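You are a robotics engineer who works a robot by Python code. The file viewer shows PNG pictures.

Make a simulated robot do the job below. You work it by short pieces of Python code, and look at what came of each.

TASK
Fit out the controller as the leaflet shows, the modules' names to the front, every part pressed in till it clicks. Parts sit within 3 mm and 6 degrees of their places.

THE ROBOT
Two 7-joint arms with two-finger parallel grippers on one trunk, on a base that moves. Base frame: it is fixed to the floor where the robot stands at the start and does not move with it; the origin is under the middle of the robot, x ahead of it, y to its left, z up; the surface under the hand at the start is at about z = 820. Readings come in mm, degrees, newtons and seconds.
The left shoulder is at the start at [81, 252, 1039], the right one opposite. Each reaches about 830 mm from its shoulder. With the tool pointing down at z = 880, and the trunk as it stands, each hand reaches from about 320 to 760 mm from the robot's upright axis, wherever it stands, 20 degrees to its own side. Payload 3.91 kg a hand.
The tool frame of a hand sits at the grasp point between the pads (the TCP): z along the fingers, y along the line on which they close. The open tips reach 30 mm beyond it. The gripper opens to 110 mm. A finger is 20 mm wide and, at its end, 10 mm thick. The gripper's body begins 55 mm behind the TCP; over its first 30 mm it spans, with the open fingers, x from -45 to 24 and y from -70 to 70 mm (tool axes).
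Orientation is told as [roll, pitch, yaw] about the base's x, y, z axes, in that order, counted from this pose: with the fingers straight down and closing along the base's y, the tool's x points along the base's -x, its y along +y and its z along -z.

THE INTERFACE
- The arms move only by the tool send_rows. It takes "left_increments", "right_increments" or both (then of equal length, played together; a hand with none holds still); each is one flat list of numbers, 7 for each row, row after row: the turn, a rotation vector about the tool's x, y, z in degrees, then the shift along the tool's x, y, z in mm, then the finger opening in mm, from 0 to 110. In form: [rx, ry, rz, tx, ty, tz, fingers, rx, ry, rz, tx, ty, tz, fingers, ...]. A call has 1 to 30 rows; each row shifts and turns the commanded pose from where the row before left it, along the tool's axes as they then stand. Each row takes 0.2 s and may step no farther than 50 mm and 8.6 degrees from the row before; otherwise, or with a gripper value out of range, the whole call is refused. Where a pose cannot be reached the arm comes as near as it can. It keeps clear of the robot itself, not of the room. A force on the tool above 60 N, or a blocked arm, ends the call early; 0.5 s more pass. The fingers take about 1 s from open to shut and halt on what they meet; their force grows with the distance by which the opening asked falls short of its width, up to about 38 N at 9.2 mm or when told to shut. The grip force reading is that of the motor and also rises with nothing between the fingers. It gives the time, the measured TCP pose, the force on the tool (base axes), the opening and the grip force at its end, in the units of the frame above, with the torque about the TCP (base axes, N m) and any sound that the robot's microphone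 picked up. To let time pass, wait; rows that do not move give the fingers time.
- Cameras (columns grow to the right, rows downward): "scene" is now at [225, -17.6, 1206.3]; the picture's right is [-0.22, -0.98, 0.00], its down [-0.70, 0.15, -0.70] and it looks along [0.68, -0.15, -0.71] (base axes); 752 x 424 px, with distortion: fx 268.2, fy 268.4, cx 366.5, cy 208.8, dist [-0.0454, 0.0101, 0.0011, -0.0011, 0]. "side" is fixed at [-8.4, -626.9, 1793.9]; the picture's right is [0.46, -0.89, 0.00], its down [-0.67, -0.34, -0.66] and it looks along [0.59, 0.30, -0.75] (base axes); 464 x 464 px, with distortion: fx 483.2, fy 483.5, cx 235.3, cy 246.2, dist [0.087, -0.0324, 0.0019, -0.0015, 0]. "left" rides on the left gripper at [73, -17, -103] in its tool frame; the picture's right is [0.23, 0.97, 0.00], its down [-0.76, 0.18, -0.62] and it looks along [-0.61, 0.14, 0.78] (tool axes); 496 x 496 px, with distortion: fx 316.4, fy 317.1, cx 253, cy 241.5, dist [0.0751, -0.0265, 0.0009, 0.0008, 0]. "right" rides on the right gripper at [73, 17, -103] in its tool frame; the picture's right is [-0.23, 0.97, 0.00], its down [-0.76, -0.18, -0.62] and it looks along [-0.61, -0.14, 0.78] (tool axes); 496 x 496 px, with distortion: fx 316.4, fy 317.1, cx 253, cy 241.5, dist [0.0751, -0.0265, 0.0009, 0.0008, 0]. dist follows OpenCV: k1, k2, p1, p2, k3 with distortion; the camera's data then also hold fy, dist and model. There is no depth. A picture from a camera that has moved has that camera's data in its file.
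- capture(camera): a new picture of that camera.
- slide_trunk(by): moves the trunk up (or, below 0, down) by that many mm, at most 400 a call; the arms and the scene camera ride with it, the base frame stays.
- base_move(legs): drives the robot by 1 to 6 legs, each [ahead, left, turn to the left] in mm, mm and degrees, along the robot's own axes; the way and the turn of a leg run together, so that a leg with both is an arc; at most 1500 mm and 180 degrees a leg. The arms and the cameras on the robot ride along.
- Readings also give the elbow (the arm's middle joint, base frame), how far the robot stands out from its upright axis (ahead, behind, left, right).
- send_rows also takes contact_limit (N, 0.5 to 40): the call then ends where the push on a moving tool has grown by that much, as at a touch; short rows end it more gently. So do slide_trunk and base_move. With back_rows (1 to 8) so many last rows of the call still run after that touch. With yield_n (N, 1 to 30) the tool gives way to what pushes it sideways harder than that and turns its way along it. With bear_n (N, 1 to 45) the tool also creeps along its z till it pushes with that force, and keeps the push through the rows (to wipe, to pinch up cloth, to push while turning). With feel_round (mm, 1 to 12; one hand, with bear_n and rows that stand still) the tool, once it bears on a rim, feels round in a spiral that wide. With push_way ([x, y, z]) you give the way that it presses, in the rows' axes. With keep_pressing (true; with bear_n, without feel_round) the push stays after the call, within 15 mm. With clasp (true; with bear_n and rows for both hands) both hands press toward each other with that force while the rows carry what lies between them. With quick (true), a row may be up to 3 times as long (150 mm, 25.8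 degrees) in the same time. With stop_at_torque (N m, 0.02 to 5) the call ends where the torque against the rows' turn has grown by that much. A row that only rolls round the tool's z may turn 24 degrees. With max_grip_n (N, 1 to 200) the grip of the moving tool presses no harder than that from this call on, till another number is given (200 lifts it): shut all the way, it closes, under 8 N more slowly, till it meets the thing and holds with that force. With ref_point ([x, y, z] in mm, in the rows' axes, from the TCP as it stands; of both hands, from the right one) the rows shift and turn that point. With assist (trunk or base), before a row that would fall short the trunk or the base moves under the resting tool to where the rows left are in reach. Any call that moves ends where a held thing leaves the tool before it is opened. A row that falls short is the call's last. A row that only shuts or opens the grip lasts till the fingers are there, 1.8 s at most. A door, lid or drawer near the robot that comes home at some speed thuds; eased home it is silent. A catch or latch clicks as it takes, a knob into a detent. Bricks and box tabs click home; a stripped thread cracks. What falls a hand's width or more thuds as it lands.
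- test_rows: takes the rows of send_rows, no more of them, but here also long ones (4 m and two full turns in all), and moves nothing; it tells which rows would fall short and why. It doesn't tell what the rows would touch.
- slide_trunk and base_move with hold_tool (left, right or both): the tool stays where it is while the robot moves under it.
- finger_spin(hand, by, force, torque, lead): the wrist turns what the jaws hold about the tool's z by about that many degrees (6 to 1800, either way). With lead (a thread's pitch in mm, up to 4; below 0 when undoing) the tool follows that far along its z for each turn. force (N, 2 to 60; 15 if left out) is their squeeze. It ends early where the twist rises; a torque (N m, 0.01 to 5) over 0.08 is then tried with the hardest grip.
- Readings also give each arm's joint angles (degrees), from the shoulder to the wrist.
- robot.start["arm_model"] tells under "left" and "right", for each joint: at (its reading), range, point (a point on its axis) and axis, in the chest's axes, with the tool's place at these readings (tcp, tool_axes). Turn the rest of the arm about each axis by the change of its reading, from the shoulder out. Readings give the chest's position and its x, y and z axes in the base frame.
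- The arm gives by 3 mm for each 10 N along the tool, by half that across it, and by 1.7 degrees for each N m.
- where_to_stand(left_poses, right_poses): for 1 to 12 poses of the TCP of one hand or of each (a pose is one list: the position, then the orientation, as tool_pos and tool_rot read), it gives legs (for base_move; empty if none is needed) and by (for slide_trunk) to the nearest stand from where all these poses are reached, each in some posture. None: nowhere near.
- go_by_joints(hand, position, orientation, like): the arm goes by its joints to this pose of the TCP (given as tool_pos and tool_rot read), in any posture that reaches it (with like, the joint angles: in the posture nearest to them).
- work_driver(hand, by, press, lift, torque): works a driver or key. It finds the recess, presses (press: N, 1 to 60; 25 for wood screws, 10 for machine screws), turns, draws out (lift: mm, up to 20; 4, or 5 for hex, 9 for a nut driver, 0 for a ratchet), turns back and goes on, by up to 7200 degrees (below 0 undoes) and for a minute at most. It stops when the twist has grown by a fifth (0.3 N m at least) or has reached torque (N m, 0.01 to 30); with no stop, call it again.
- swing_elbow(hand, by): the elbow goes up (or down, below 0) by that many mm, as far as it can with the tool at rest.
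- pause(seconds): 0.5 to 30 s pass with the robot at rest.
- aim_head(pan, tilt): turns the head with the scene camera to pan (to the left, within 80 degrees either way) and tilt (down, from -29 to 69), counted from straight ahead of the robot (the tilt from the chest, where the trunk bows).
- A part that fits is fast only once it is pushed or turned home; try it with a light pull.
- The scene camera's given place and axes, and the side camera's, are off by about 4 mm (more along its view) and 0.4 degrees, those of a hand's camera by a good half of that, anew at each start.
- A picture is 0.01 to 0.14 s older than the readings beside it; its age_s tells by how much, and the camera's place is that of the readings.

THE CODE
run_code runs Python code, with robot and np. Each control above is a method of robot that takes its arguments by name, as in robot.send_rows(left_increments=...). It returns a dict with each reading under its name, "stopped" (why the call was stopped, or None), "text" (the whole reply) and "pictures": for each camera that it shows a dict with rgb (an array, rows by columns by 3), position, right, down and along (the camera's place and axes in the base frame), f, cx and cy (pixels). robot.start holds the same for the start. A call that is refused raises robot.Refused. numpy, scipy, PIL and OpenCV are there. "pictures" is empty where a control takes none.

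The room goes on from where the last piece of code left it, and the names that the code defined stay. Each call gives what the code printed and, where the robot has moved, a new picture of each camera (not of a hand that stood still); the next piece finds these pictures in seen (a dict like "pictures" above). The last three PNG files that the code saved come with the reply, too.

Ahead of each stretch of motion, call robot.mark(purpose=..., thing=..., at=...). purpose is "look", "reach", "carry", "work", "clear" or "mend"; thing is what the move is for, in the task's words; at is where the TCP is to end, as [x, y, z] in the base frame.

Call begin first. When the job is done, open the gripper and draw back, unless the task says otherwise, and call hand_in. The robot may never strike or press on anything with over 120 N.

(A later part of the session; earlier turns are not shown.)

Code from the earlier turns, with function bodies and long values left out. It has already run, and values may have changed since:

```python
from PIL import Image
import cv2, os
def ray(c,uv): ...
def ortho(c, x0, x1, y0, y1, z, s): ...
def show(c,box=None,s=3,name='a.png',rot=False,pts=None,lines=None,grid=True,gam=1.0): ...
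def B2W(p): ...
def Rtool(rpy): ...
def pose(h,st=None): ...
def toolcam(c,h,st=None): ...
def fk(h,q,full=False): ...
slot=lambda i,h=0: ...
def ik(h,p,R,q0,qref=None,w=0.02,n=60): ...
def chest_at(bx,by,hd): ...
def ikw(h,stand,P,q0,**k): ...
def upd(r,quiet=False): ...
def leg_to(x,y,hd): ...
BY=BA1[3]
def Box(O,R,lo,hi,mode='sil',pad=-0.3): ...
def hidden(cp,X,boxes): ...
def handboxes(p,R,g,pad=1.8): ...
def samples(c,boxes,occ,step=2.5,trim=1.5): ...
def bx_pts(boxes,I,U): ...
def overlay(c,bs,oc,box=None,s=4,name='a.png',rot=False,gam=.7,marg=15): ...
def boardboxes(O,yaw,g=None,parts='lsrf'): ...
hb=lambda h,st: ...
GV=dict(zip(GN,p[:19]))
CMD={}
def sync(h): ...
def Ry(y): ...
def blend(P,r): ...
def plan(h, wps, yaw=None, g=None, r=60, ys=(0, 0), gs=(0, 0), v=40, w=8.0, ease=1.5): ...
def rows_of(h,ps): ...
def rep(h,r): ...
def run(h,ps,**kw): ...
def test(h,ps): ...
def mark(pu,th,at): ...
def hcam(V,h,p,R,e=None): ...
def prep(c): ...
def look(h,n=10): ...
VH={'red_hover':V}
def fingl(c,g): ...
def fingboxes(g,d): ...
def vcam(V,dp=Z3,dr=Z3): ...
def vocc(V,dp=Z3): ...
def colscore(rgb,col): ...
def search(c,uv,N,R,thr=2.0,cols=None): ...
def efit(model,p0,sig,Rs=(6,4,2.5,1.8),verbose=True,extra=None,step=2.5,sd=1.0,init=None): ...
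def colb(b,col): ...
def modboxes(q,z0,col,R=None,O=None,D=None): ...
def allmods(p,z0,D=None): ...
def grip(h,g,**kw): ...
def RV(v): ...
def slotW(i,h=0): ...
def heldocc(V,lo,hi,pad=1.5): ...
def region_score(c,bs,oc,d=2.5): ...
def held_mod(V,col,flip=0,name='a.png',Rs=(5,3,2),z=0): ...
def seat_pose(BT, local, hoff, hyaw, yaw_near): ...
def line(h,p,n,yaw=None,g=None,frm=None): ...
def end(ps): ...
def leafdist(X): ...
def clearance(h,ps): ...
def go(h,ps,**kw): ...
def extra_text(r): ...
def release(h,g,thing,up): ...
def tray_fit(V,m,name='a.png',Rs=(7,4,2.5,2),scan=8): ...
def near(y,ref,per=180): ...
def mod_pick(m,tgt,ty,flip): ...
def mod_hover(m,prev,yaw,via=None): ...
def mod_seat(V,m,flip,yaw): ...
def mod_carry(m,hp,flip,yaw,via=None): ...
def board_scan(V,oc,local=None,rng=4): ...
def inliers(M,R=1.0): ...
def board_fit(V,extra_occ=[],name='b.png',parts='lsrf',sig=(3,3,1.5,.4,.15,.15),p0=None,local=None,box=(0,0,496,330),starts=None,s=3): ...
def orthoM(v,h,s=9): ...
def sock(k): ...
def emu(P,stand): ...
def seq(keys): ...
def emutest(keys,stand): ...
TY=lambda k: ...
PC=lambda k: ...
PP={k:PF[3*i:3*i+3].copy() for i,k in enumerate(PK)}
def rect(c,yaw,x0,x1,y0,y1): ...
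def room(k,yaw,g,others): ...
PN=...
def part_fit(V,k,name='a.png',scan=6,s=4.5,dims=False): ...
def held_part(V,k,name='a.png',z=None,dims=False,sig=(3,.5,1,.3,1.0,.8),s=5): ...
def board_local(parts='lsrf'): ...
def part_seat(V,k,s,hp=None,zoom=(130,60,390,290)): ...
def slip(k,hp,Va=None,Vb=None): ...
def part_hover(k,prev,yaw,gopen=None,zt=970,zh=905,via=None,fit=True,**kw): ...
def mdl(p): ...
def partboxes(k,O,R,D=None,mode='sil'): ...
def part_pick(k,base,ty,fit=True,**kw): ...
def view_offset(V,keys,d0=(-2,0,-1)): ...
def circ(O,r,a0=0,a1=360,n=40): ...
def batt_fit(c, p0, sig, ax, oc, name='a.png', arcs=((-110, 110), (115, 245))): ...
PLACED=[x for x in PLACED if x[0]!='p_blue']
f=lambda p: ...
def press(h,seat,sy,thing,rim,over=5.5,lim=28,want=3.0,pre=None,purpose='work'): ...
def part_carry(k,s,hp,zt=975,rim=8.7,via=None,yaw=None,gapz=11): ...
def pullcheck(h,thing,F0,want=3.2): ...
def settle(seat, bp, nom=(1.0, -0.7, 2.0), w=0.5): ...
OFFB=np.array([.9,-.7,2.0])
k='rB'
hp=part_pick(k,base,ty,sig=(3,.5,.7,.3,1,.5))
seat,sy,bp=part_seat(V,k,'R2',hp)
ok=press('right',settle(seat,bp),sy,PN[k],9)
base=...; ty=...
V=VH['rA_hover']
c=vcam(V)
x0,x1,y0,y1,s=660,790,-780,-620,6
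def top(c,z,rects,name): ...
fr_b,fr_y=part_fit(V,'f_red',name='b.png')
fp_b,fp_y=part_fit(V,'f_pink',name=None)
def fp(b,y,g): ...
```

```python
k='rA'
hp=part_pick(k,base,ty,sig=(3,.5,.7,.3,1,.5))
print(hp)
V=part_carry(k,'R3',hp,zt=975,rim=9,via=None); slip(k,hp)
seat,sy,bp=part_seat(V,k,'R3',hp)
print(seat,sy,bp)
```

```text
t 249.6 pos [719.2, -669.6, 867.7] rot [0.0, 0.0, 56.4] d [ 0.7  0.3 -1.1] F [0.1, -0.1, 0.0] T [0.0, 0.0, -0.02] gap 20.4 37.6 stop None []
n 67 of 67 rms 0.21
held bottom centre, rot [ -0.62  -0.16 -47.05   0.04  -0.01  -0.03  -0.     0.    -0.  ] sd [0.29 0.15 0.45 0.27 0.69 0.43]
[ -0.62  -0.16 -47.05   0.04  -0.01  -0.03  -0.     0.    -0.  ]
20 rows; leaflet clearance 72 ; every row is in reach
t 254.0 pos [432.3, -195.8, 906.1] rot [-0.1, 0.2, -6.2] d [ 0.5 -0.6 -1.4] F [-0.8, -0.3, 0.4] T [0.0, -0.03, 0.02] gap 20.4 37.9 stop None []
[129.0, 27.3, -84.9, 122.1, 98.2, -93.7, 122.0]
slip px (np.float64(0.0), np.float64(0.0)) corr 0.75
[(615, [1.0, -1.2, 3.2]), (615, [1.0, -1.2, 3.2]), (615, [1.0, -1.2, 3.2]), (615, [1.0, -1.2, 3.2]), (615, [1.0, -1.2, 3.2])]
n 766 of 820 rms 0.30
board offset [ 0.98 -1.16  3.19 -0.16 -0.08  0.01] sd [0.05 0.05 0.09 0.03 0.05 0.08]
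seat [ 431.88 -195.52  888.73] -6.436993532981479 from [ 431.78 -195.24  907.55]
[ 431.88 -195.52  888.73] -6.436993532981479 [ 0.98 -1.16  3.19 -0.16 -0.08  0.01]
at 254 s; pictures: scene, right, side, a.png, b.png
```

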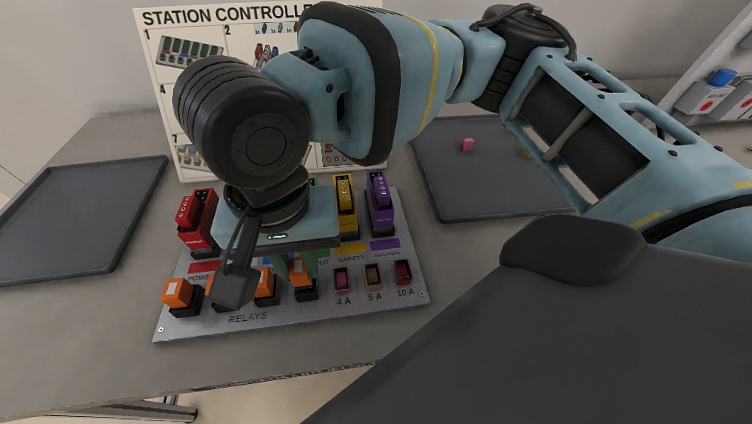

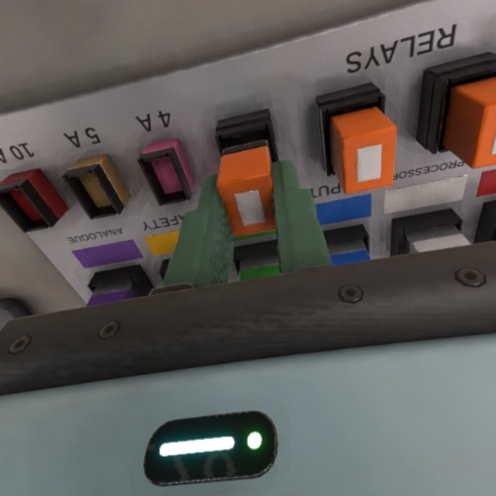

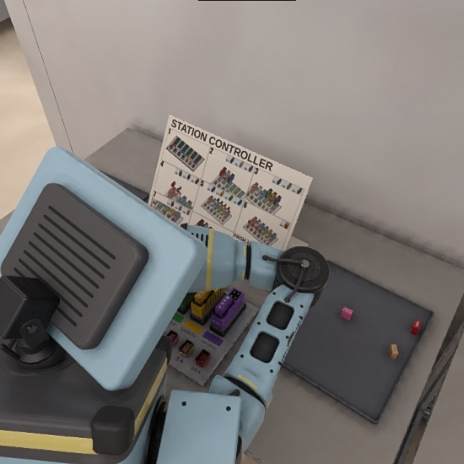

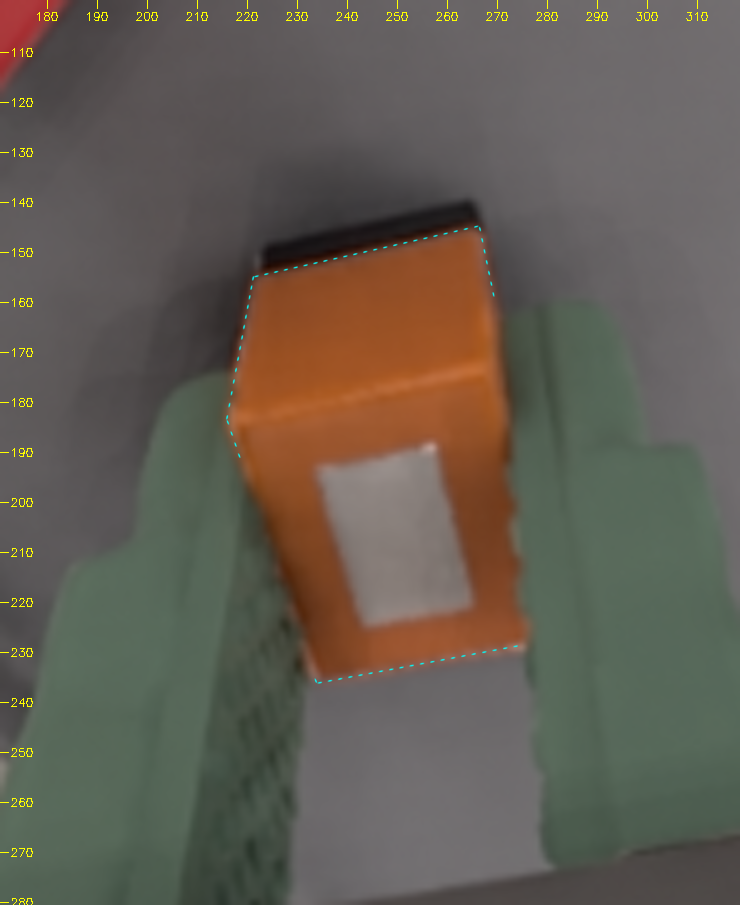

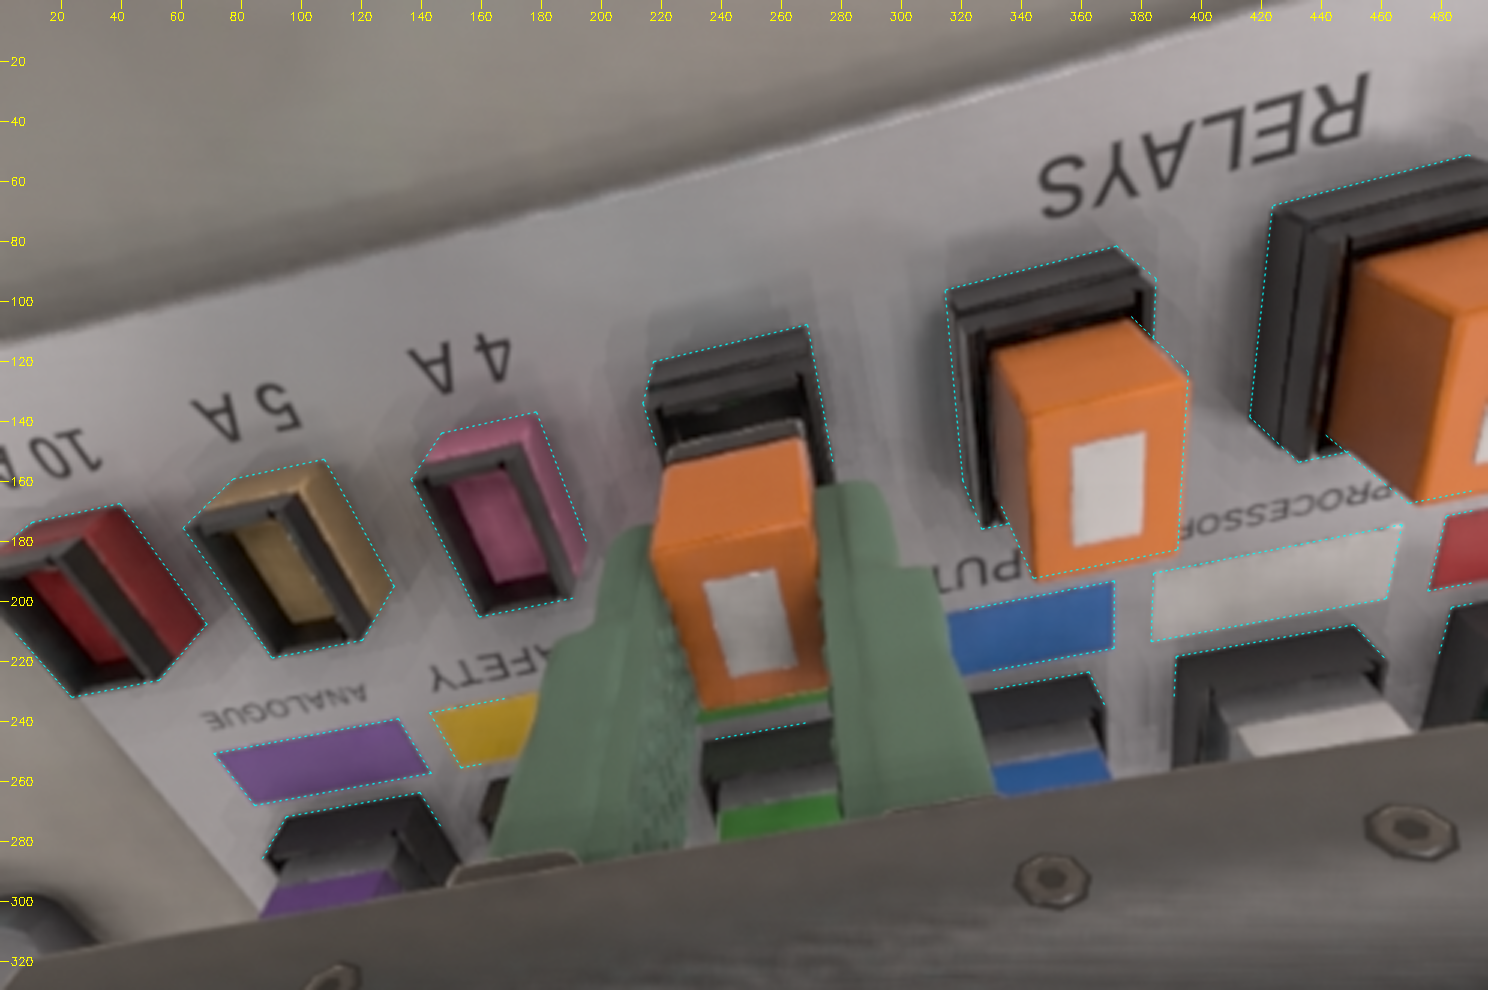

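```python
ok=press('right',settle(seat,bp),sy,PN[k],9)
print(ok)
if ok:
    PLACED.append((k,'R3')); base,ty=part_hover('f_pink',k,PP['f_pink'][2]-180,zt=965,zh=905)
    print(base,ty)
```

```text
t 255.9 pos [433.4, -195.6, 887.7] rot [-0.1, -0.1, -6.1] d [ 1.5 -0.3  5.1] F [2.5, -5.0, 10.7] T [-0.17, -0.01, 0.0] gap 20.4 38.2 stop None ['left_mean force: [-0.21, 0.43, -0.34]', 'right_mean force: [1.41, -5.39, 11.48]', 'heard: snap']
t 256.8 pos [433.5, -195.6, 887.7] rot [-0.2, 0.0, -6.1] d [ 1.6 -0.3 -0.7] F [1.0, -3.0, -1.2] T [-0.08, -0.06, -0.01] gap 20.4 38.3 stop None ['left_mean force: [-0.6, 0.17, -0.32]', 'right_mean force: [1.48, -2.73, -1.01]']
t 257.5 pos [433.5, -195.6, 887.7] rot [-0.2, 0.0, -6.1] d [ 1.6 -0.3 -1.5] F [1.4, -2.0, -4.5] T [-0.11, -0.08, 0.0] gap 20.4 38.3 stop None ['left_mean force: [0.11, -0.17, 0.15]', 'right_mean force: [1.48, -2.53, -2.76]']
True
t 258.5 pos [433.5, -195.6, 887.7] rot [-0.2, 0.0, -6.1] d [ 1.6 -0.3 -1.5] F [0.8, -0.2, 0.2] T [0.01, -0.01, -0.01] gap 31.6 0.1 stop None ['left_mean force: [-0.08, 0.35, 0.15]', 'right_mean force: [-0.1, -0.11, 0.26]']
15 rows; leaflet clearance 82 ; every row is in reach
t 261.9 pos [673.6, -573.2, 906.2] rot [0.1, -0.1, -92.9] d [ 1.  -0.3  1.2] F [0.0, 0.1, -0.3] T [0.0, -0.01, -0.02] gap 28.0 0.1 stop None []
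[124.4, 76.9, -82.2, 94.1, 90.7, -98.8, 130.8]
n 73 of 75 rms 0.20
f_pink offset [-0.37  0.13  0.41 -0.73  0.    0.    0.  ] sd [0.16 0.4  0.82 0.7 ]
[ 670.19 -573.4   822.41] 86.26862500188683
[ 670.19 -573.4   822.41] 86.26862500188683
at 262 s; pictures: scene, right, side, a.png
```

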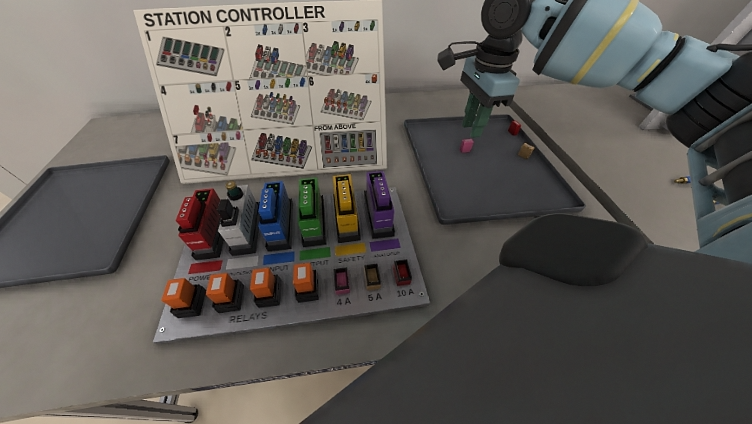

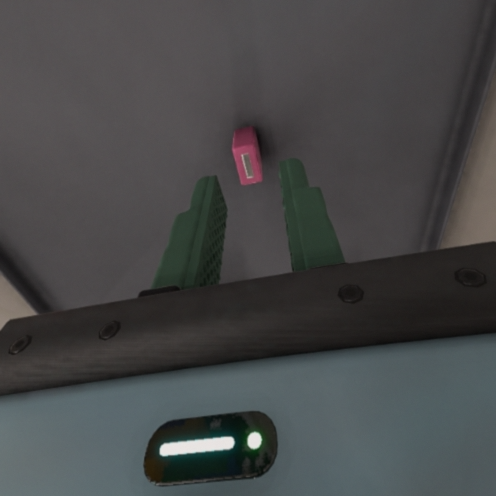

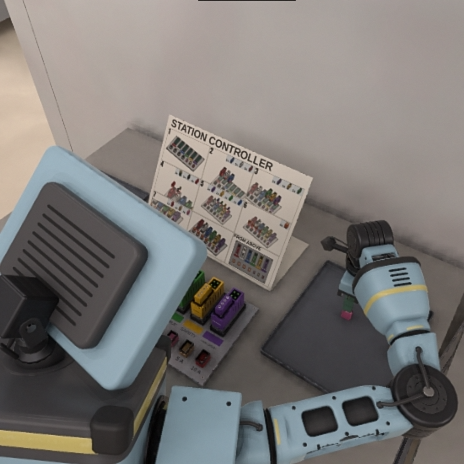

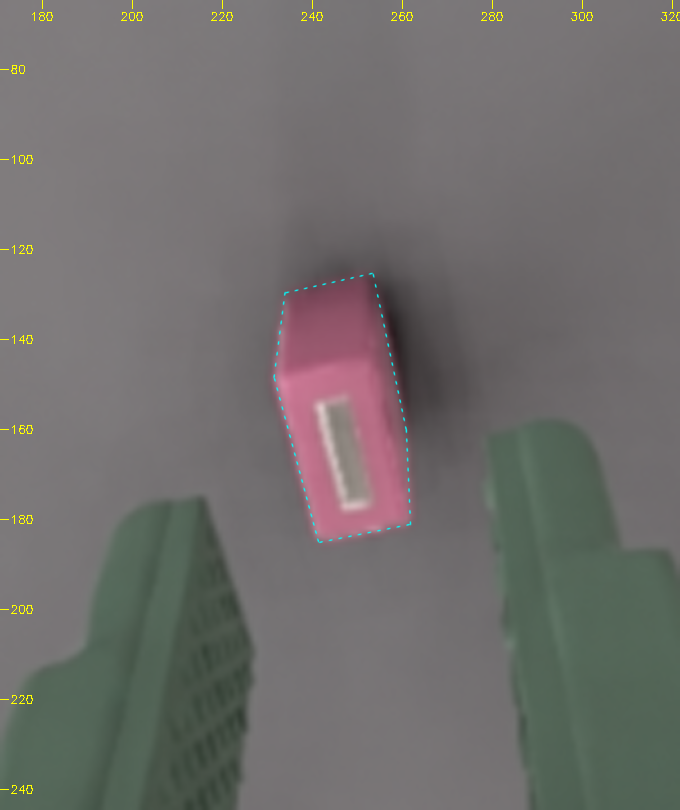

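```python
for s_ in ['R2','R3','f_pink','f_tan','f_red']: print(s_,sock(s_),B2W(sock(s_)))
```

```text
R2 [-72  37  12] [ 436.19 -140.79  838.5 ]
R3 [-72 -17  12] [ 430.27 -194.47  838.5 ]
f_pink [-72 -66  12] [ 424.89 -243.17  838.5 ]
f_tan [ -72 -110   12] [ 420.06 -286.91  838.5 ]
f_red [ -72 -154   12] [ 415.23 -330.64  838.5 ]
at 262 s; pictures: none, as the robot has not moved
```

```python
k='f_pink'
hp=part_pick(k,base,ty,sig=(3,.5,.7,.3,1,.5))
print(hp)
V=part_carry(k,k,hp,zt=975,rim=9,via=None); slip(k,hp)
seat,sy,bp=part_seat(V,k,k,hp)
print(seat,sy,bp)
```

```text
t 263.4 pos [670.4, -571.9, 865.9] rot [0.1, -0.2, -93.9] d [ 0.2  1.5 -0. ] F [-0.2, 0.4, 0.5] T [-0.01, -0.05, -0.01] gap 10.7 38.4 stop None []
n 26 of 26 rms 0.12
held bottom centre, rot [  0.92   0.26 -43.54   0.02  -0.01  -0.04   0.    -0.     0.  ] sd [0.43 0.22 0.65 0.3  0.91 0.49]
[  0.92   0.26 -43.54   0.02  -0.01  -0.04   0.    -0.     0.  ]
17 rows; leaflet clearance 83 ; every row is in reach
t 267.1 pos [426.1, -242.6, 905.8] rot [-0.3, -0.1, -6.4] d [1.2 1.2 1.8] F [0.4, 0.3, 0.2] T [-0.01, -0.02, -0.03] gap 10.7 38.1 stop None []
[128.2, 35.2, -84.0, 130.6, 98.7, -94.4, 122.8]
slip px (np.float64(0.5), np.float64(0.0)) corr 0.41
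[(515, [0.7, -1.0, 0.1]), (515, [0.7, -1.0, 0.1]), (515, [0.7, -1.0, 0.1]), (515, [0.7, -1.0, 0.1]), (515, [0.7, -1.0, 0.1])]
n 638 of 697 rms 0.31
board offset [ 0.66 -1.05  0.09  0.01  0.15  0.12] sd [0.06 0.05 0.11 0.04 0.06 0.08]
seat [ 424.63 -244.41  882.13] -6.249555330348745 from [ 424.87 -243.77  904.04]
[ 424.63 -244.41  882.13] -6.249555330348745 [ 0.66 -1.05  0.09  0.01  0.15  0.12]
at 267 s; pictures: scene, right, side, a.png, b.png
```

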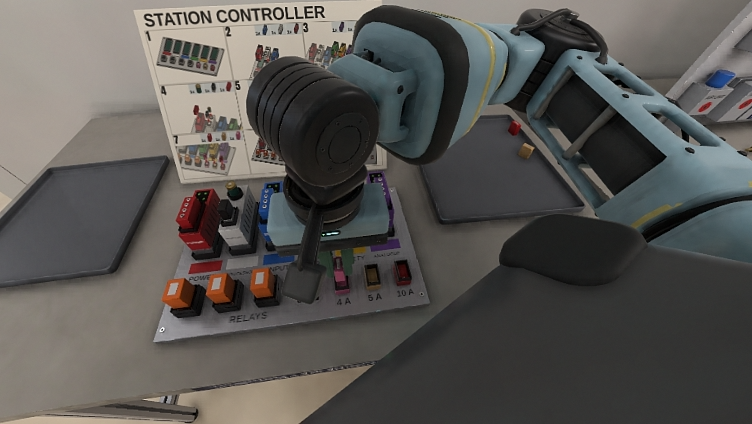

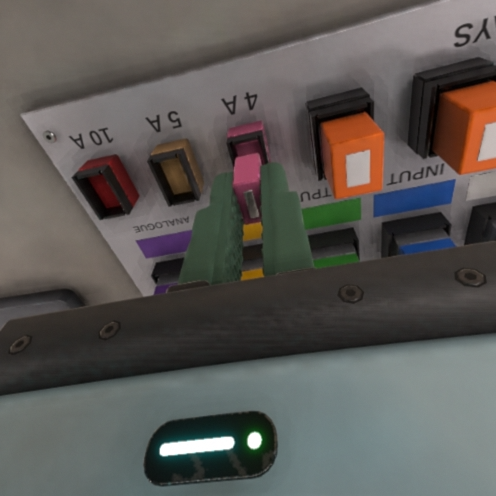

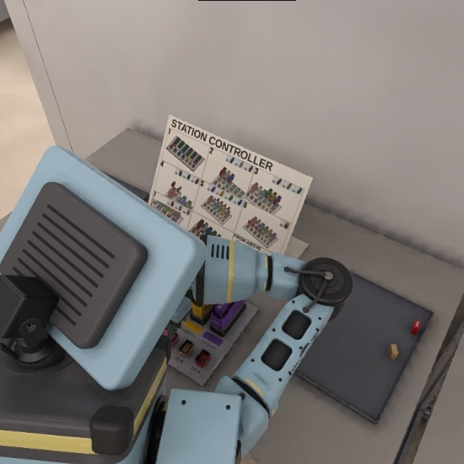

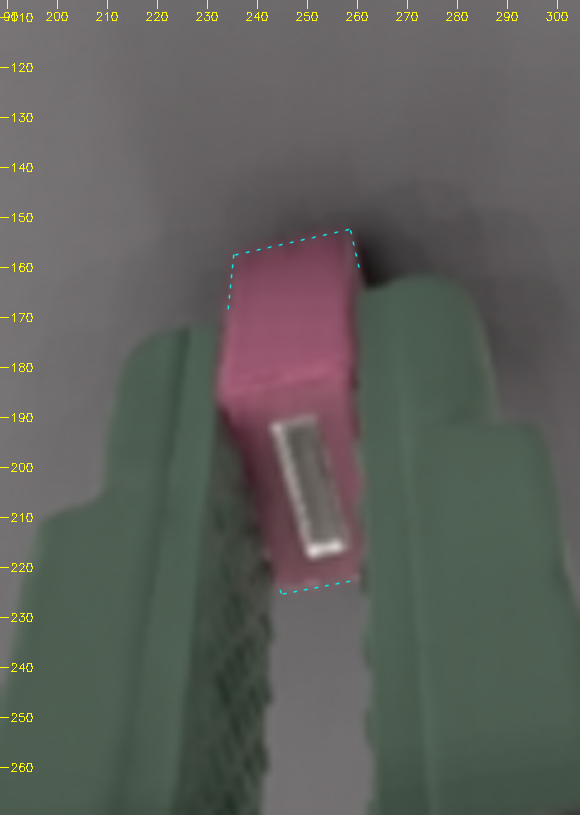

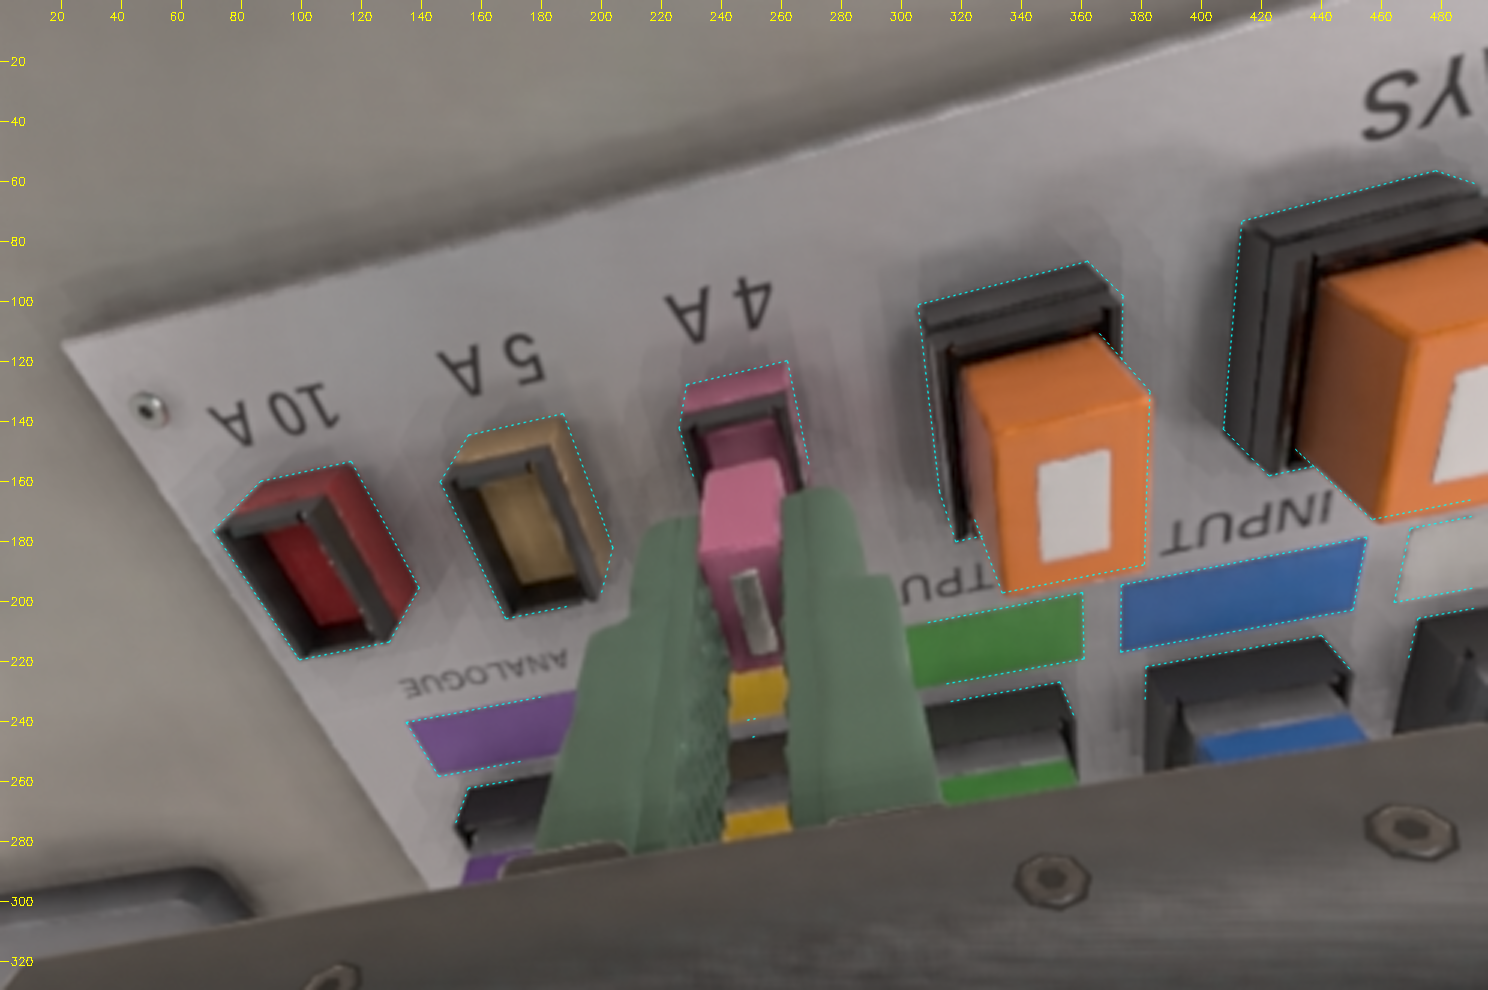

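```python
ok=press('right',settle(seat,bp),sy,PN[k],9)
print(ok)
if ok:
    PLACED.append((k,k)); base,ty=part_hover('f_tan',k,PP['f_tan'][2],zt=965,zh=905)
    print(base,ty)
```

```text
t 269.1 pos [425.2, -244.7, 885.9] rot [0.1, -0.3, -6.6] d [ 0.4 -0.5  8.3] F [2.1, -3.5, 18.2] T [-0.12, -0.07, -0.04] gap 10.7 37.9 stop None ['left_mean force: [-0.12, -0.23, 0.15]', 'right_mean force: [1.88, -3.43, 18.1]', 'heard: snap']
t 270.0 pos [425.4, -244.7, 886.2] rot [0.1, 0.1, -6.5] d [ 0.6 -0.5 -0.1] F [-0.6, 1.0, -5.2] T [0.02, 0.0, -0.01] gap 10.7 37.6 stop None ['left_mean force: [-0.1, -0.08, -0.19]', 'right_mean force: [-0.05, 0.27, -4.42]']
True
t 271.0 pos [425.5, -244.7, 886.3] rot [0.1, 0.1, -6.5] d [ 0.7 -0.5 -0. ] F [0.0, 0.0, 0.3] T [0.02, 0.0, -0.05] gap 22.7 0.0 stop None ['left_mean force: [0.31, -0.23, -0.11]', 'right_mean force: [-0.35, 0.08, -0.16]']
17 rows; leaflet clearance 125 ; every row is in reach
t 274.7 pos [622.1, -690.9, 904.3] rot [0.1, -0.3, 25.0] d [-0.4  2.1 -0.7] F [0.4, -0.3, 0.0] T [0.0, 0.02, 0.01] gap 26.9 0.2 stop None []
[113.9, 94.0, -71.6, 96.4, 91.7, -98.3, -1.9]
n 72 of 73 rms 0.20
f_tan offset [ 3.65 -0.18  0.1   1.06 -0.    0.    0.  ] sd [0.38 0.11 0.78 0.69]
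[ 624.15 -693.76  822.1 ] 26.05325617293468
[ 624.15 -693.76  822.1 ] 26.05325617293468
at 275 s; pictures: scene, right, side, a.png
```

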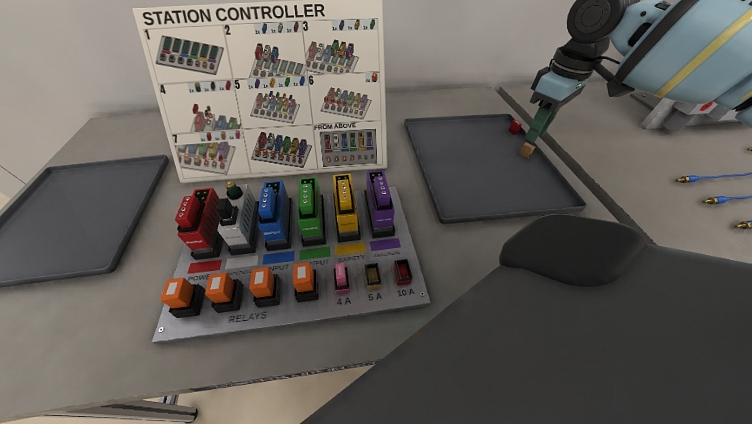

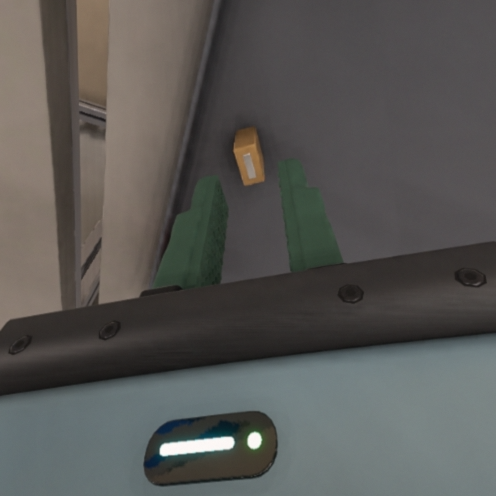

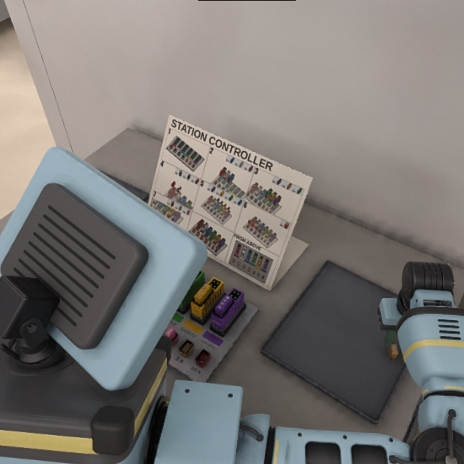

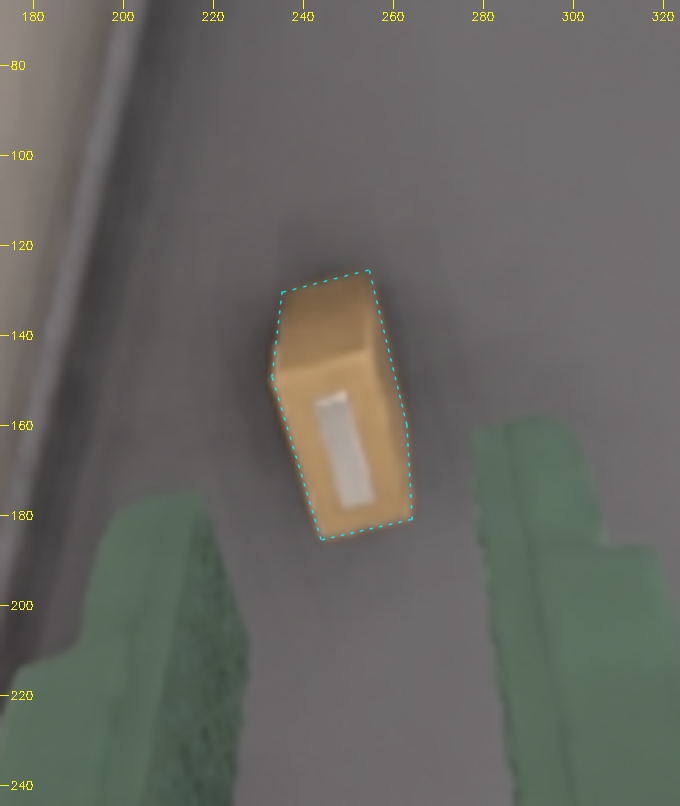

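```python
for s_ in ['f_tan','f_red']:
    hv=B2W(sock(s_)+[0,0,20])+OFFB+[0,0,43.5]; p0=CMD['right']['p']
    ps=plan('right',[np.r_[p0[:2],975],np.r_[hv[:2],975],hv,hv-[0,0,27]],yaw=BY,r=[30,30,3],ys=(45,45))
    t=robot.test_rows(right_increments=rows_of('right',ps[:30])); print(s_,len(ps),t['text'][:600])
print(robot.start['arm_model']['right'])
```

```text
f_tan 17 every row is in reach
f_red 16 every row is in reach
{'at': [36.57, 117.63, 23.65, 115.06, 126.74, -99.65, 33.46], 'range': [[-66.0, 170.0], [-23.0, 147.0], [-147.0, 147.0], [2.0, 144.0], [-164.0, 164.0], [-115.0, 115.0], [-172.0, 172.0]], 'point': [[20.0, -182.0, 0.0], [20.0, -252.0, 0.0], [-7.6, -340.5, 37.2], [-56.2, -541.3, 148.9], [1.1, -509.5, 228.1], [124.7, -395.9, 352.4], [155.1, -395.9, 306.7]], 'axis': [[0.0, -1.0, 0.0], [-0.8031, 0.0, -0.5958], [-0.2763, -0.8859, 0.3725], [-0.8057, 0.4249, 0.4127], [0.5916, 0.5438, 0.5952], [0.4592, -0.8341, 0.3056], [0.5541, 0.0, -0.8325]], 'slides': [False, False, False, False, False, False, False], 'tcp': [229.9, -395.9, 194.3], 'tool_axes': [[-0.8325, -0.0003, -0.5541], [-0.0003, 1.0, -0.0002], [0.5541, 0.0, -0.8325]]}
at 275 s; pictures: scene, side
```

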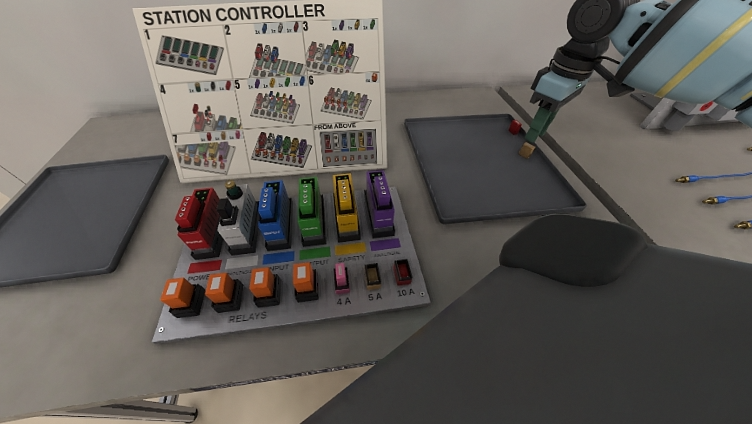

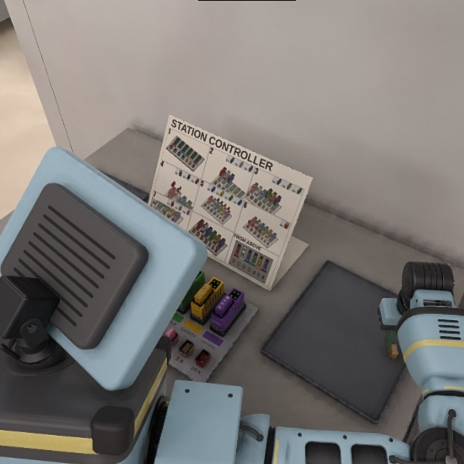

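```python
k='f_tan'
hp=part_pick(k,base,ty,sig=(3,.5,.7,.3,1,.5))
print(hp)
V=part_carry(k,k,hp,zt=955,rim=9,via=None); slip(k,hp)
seat,sy,bp=part_seat(V,k,k,hp)
print(seat,sy,bp)
```

```text
t 276.3 pos [623.0, -694.0, 865.4] rot [0.0, -0.2, 25.9] d [-1.1 -0.2 -0.2] F [-0.3, 0.8, -0.8] T [0.0, 0.02, -0.02] gap 10.5 38.3 stop None []
n 27 of 28 rms 0.38
held bottom centre, rot [  0.26   0.03 -44.06  -0.01  -0.99  -0.05  -0.    -0.    -0.  ] sd [0.4  0.23 0.62 0.3  0.79 0.49]
[  0.26   0.03 -44.06  -0.01  -0.99  -0.05  -0.    -0.    -0.  ]
17 rows; leaflet clearance 131 ; every row is in reach
t 280.2 pos [419.5, -287.3, 904.8] rot [0.1, 0.0, -6.3] d [-1.2  0.3  0.2] F [-0.2, 0.4, -0.5] T [0.02, -0.04, 0.0] gap 10.5 37.8 stop None []
[124.3, 43.2, -78.8, 137.7, 99.0, -97.4, 121.9]
slip px (np.float64(0.0), np.float64(0.0)) corr 0.94
[(402, [2.2, -1.3, 1.9]), (402, [2.2, -1.3, 1.9]), (402, [2.2, -1.3, 1.9]), (402, [2.2, -1.3, 1.9]), (402, [2.2, -1.3, 1.9])]
n 514 of 561 rms 0.31
board offset [ 2.18 -1.29  1.92 -0.04 -0.16  0.06] sd [0.09 0.05 0.16 0.05 0.09 0.1 ]
seat [ 421.99 -288.17  884.48] -6.288911490183751 from [ 420.7  -287.58  904.56]
[ 421.99 -288.17  884.48] -6.288911490183751 [ 2.18 -1.29  1.92 -0.04 -0.16  0.06]
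at 280 s; pictures: scene, right, side, a.png, b.png
```

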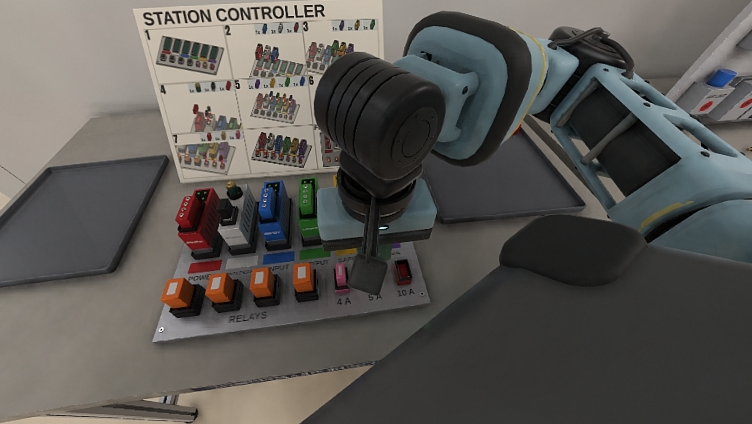

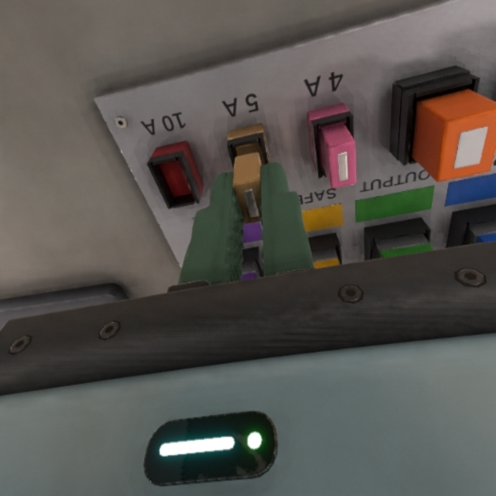

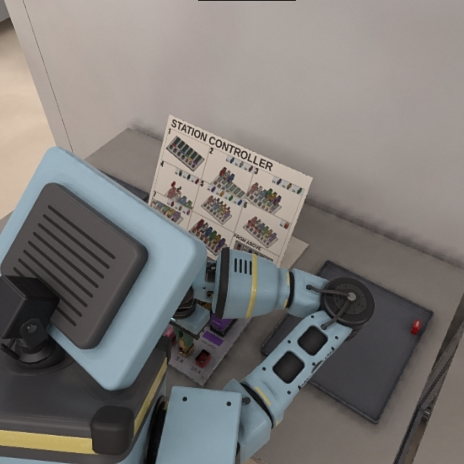

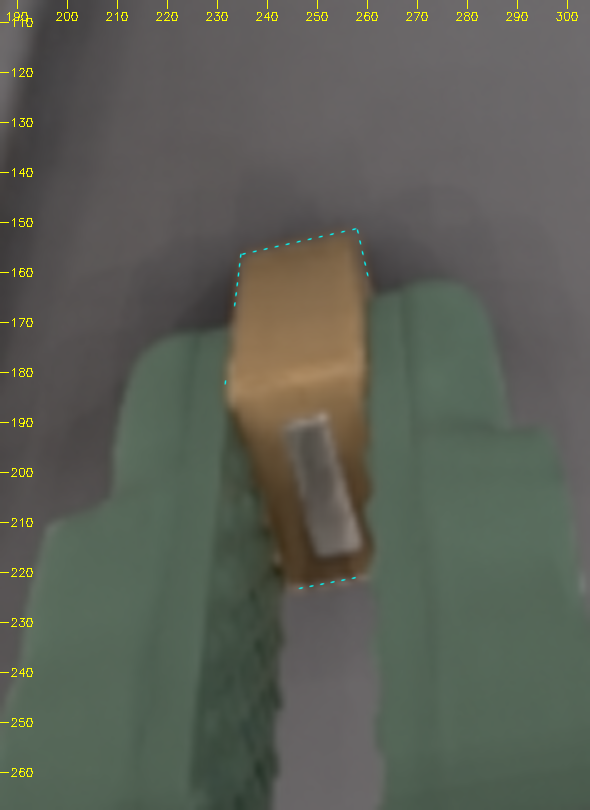

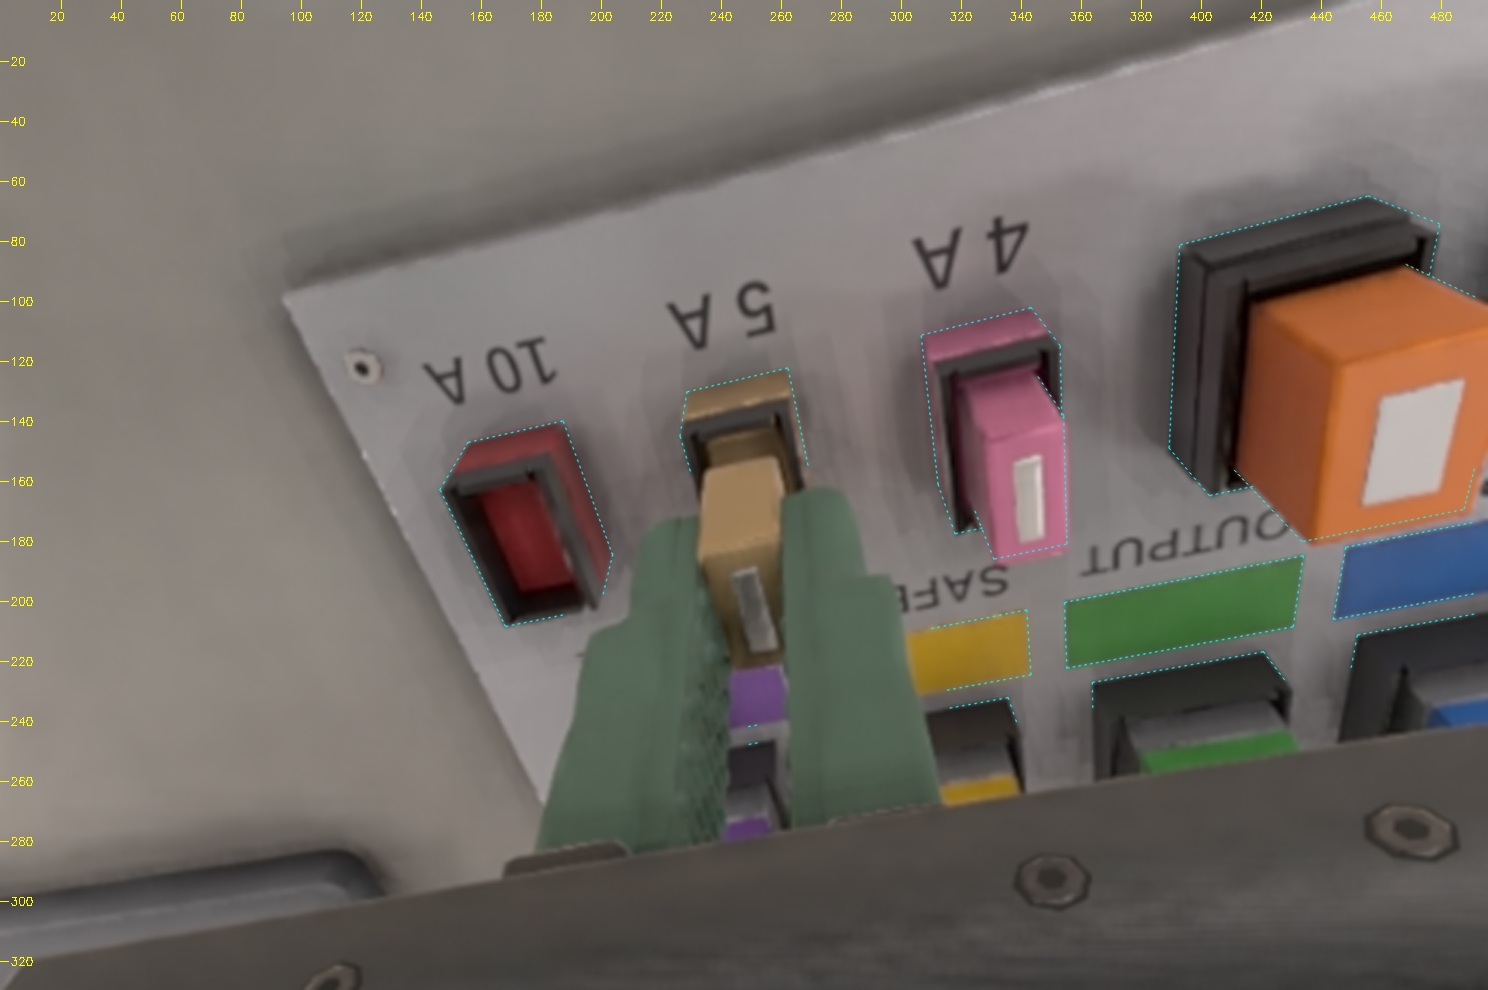

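```python
print(GV)
c=vcam(V)
bp_,BT=board_fit(V,heldocc(V,hp[:3]+[-11,-6,0],hp[:3]+[11,6,27]),p0=np.r_[OFFB,0,0,0])
print(BT)
show(V,box=(130,120,220,220),s=10,name='a.png',gam=.6)
show(V,box=(290,90,380,200),s=9,name='b.png',gam=.8)
```

```text
{'la': np.float64(-14.49992504219994), 'lh': np.float64(8.959694374485437), 'lw': np.float64(23.990236272972215), 'sa': np.float64(48.532260266160115), 'sL': np.float64(97.22958754559382), 'sW': np.float64(36.86367936445846), 'sH': np.float64(14.730673848039), 'ra': np.float64(-72.25660815240064), 'rb0': np.float64(144.9878098446665), 'rp': np.float64(53.995826606038484), 'rL': np.float64(36.36302107770644), 'rW': np.float64(29.17068917960266), 'rH': np.float64(21.111165818332932), 'fa': np.float64(-71.80978380760041), 'fb0': np.float64(-65.98474755978266), 'fp': np.float64(44.055037542978646), 'fL': np.float64(29.228424262185648), 'fW': np.float64(19.44017690407565), 'fH': np.float64(21.067638435830162)}
[(401, [2.2, -1.3, 1.9]), (401, [2.2, -1.3, 1.9]), (401, [2.2, -1.3, 1.9]), (401, [2.2, -1.3, 1.9]), (401, [2.2, -1.3, 1.9])]
n 513 of 560 rms 0.31
board offset [ 2.18 -1.29  1.92 -0.04 -0.16  0.06] sd [0.09 0.05 0.16 0.05 0.09 0.1 ]
(array([ 505.95, -186.82,  828.05]), array([[ 0.99,  0.11,  0.  ],
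       [-0.11,  0.99,  0.  ],
       [-0.  , -0.  ,  1.  ]]))
at 280 s; pictures: a.png, b.png
```

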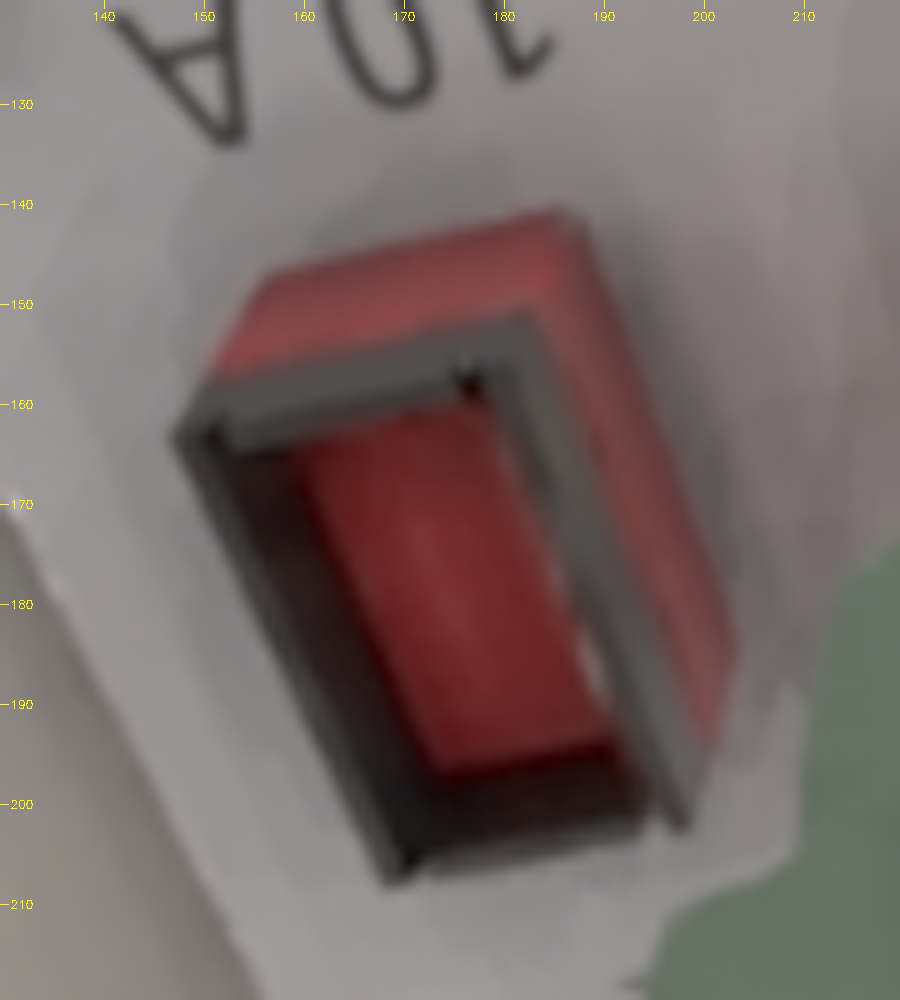

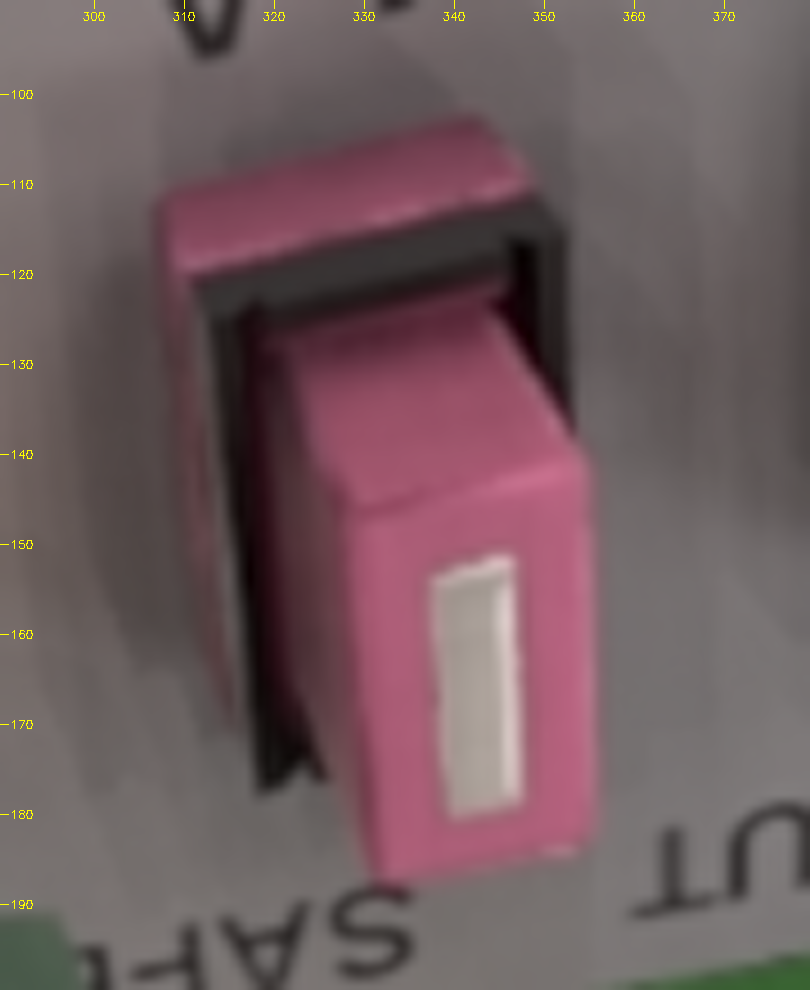

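```python
O_,R_=BT
def onA(uv,a):
    d=R_.T@ray(c,np.array([uv],float))[0]; p=R_.T@(c['position']-O_); return p+d*(a-p[0])/d[0]
print('red block top, front',onA((167,154.2),-71.8-14.6))
print('red floor far edge',onA((182,195.2),-71.8+11.4), onA((182,195.2),-71.8+11.9))
print('pink block top, front',onA((328,115.3),-71.8-14.6))
print('pink fuse top front edge',onA((341,143),-71.8-10.85),' far edge',onA((343,185.5),-71.8+10.85))
```

```text
red block top, front [ -86.4  -153.34   15.42]
red floor far edge [ -60.4  -155.04   14.61] [ -59.9  -155.41   13.63]
pink block top, front [-86.4  -66.71  13.76]
pink fuse top front edge [-82.65 -66.19  40.93]  far edge [-60.95 -66.31  40.94]
at 280 s; pictures: none, as the robot has not moved
```

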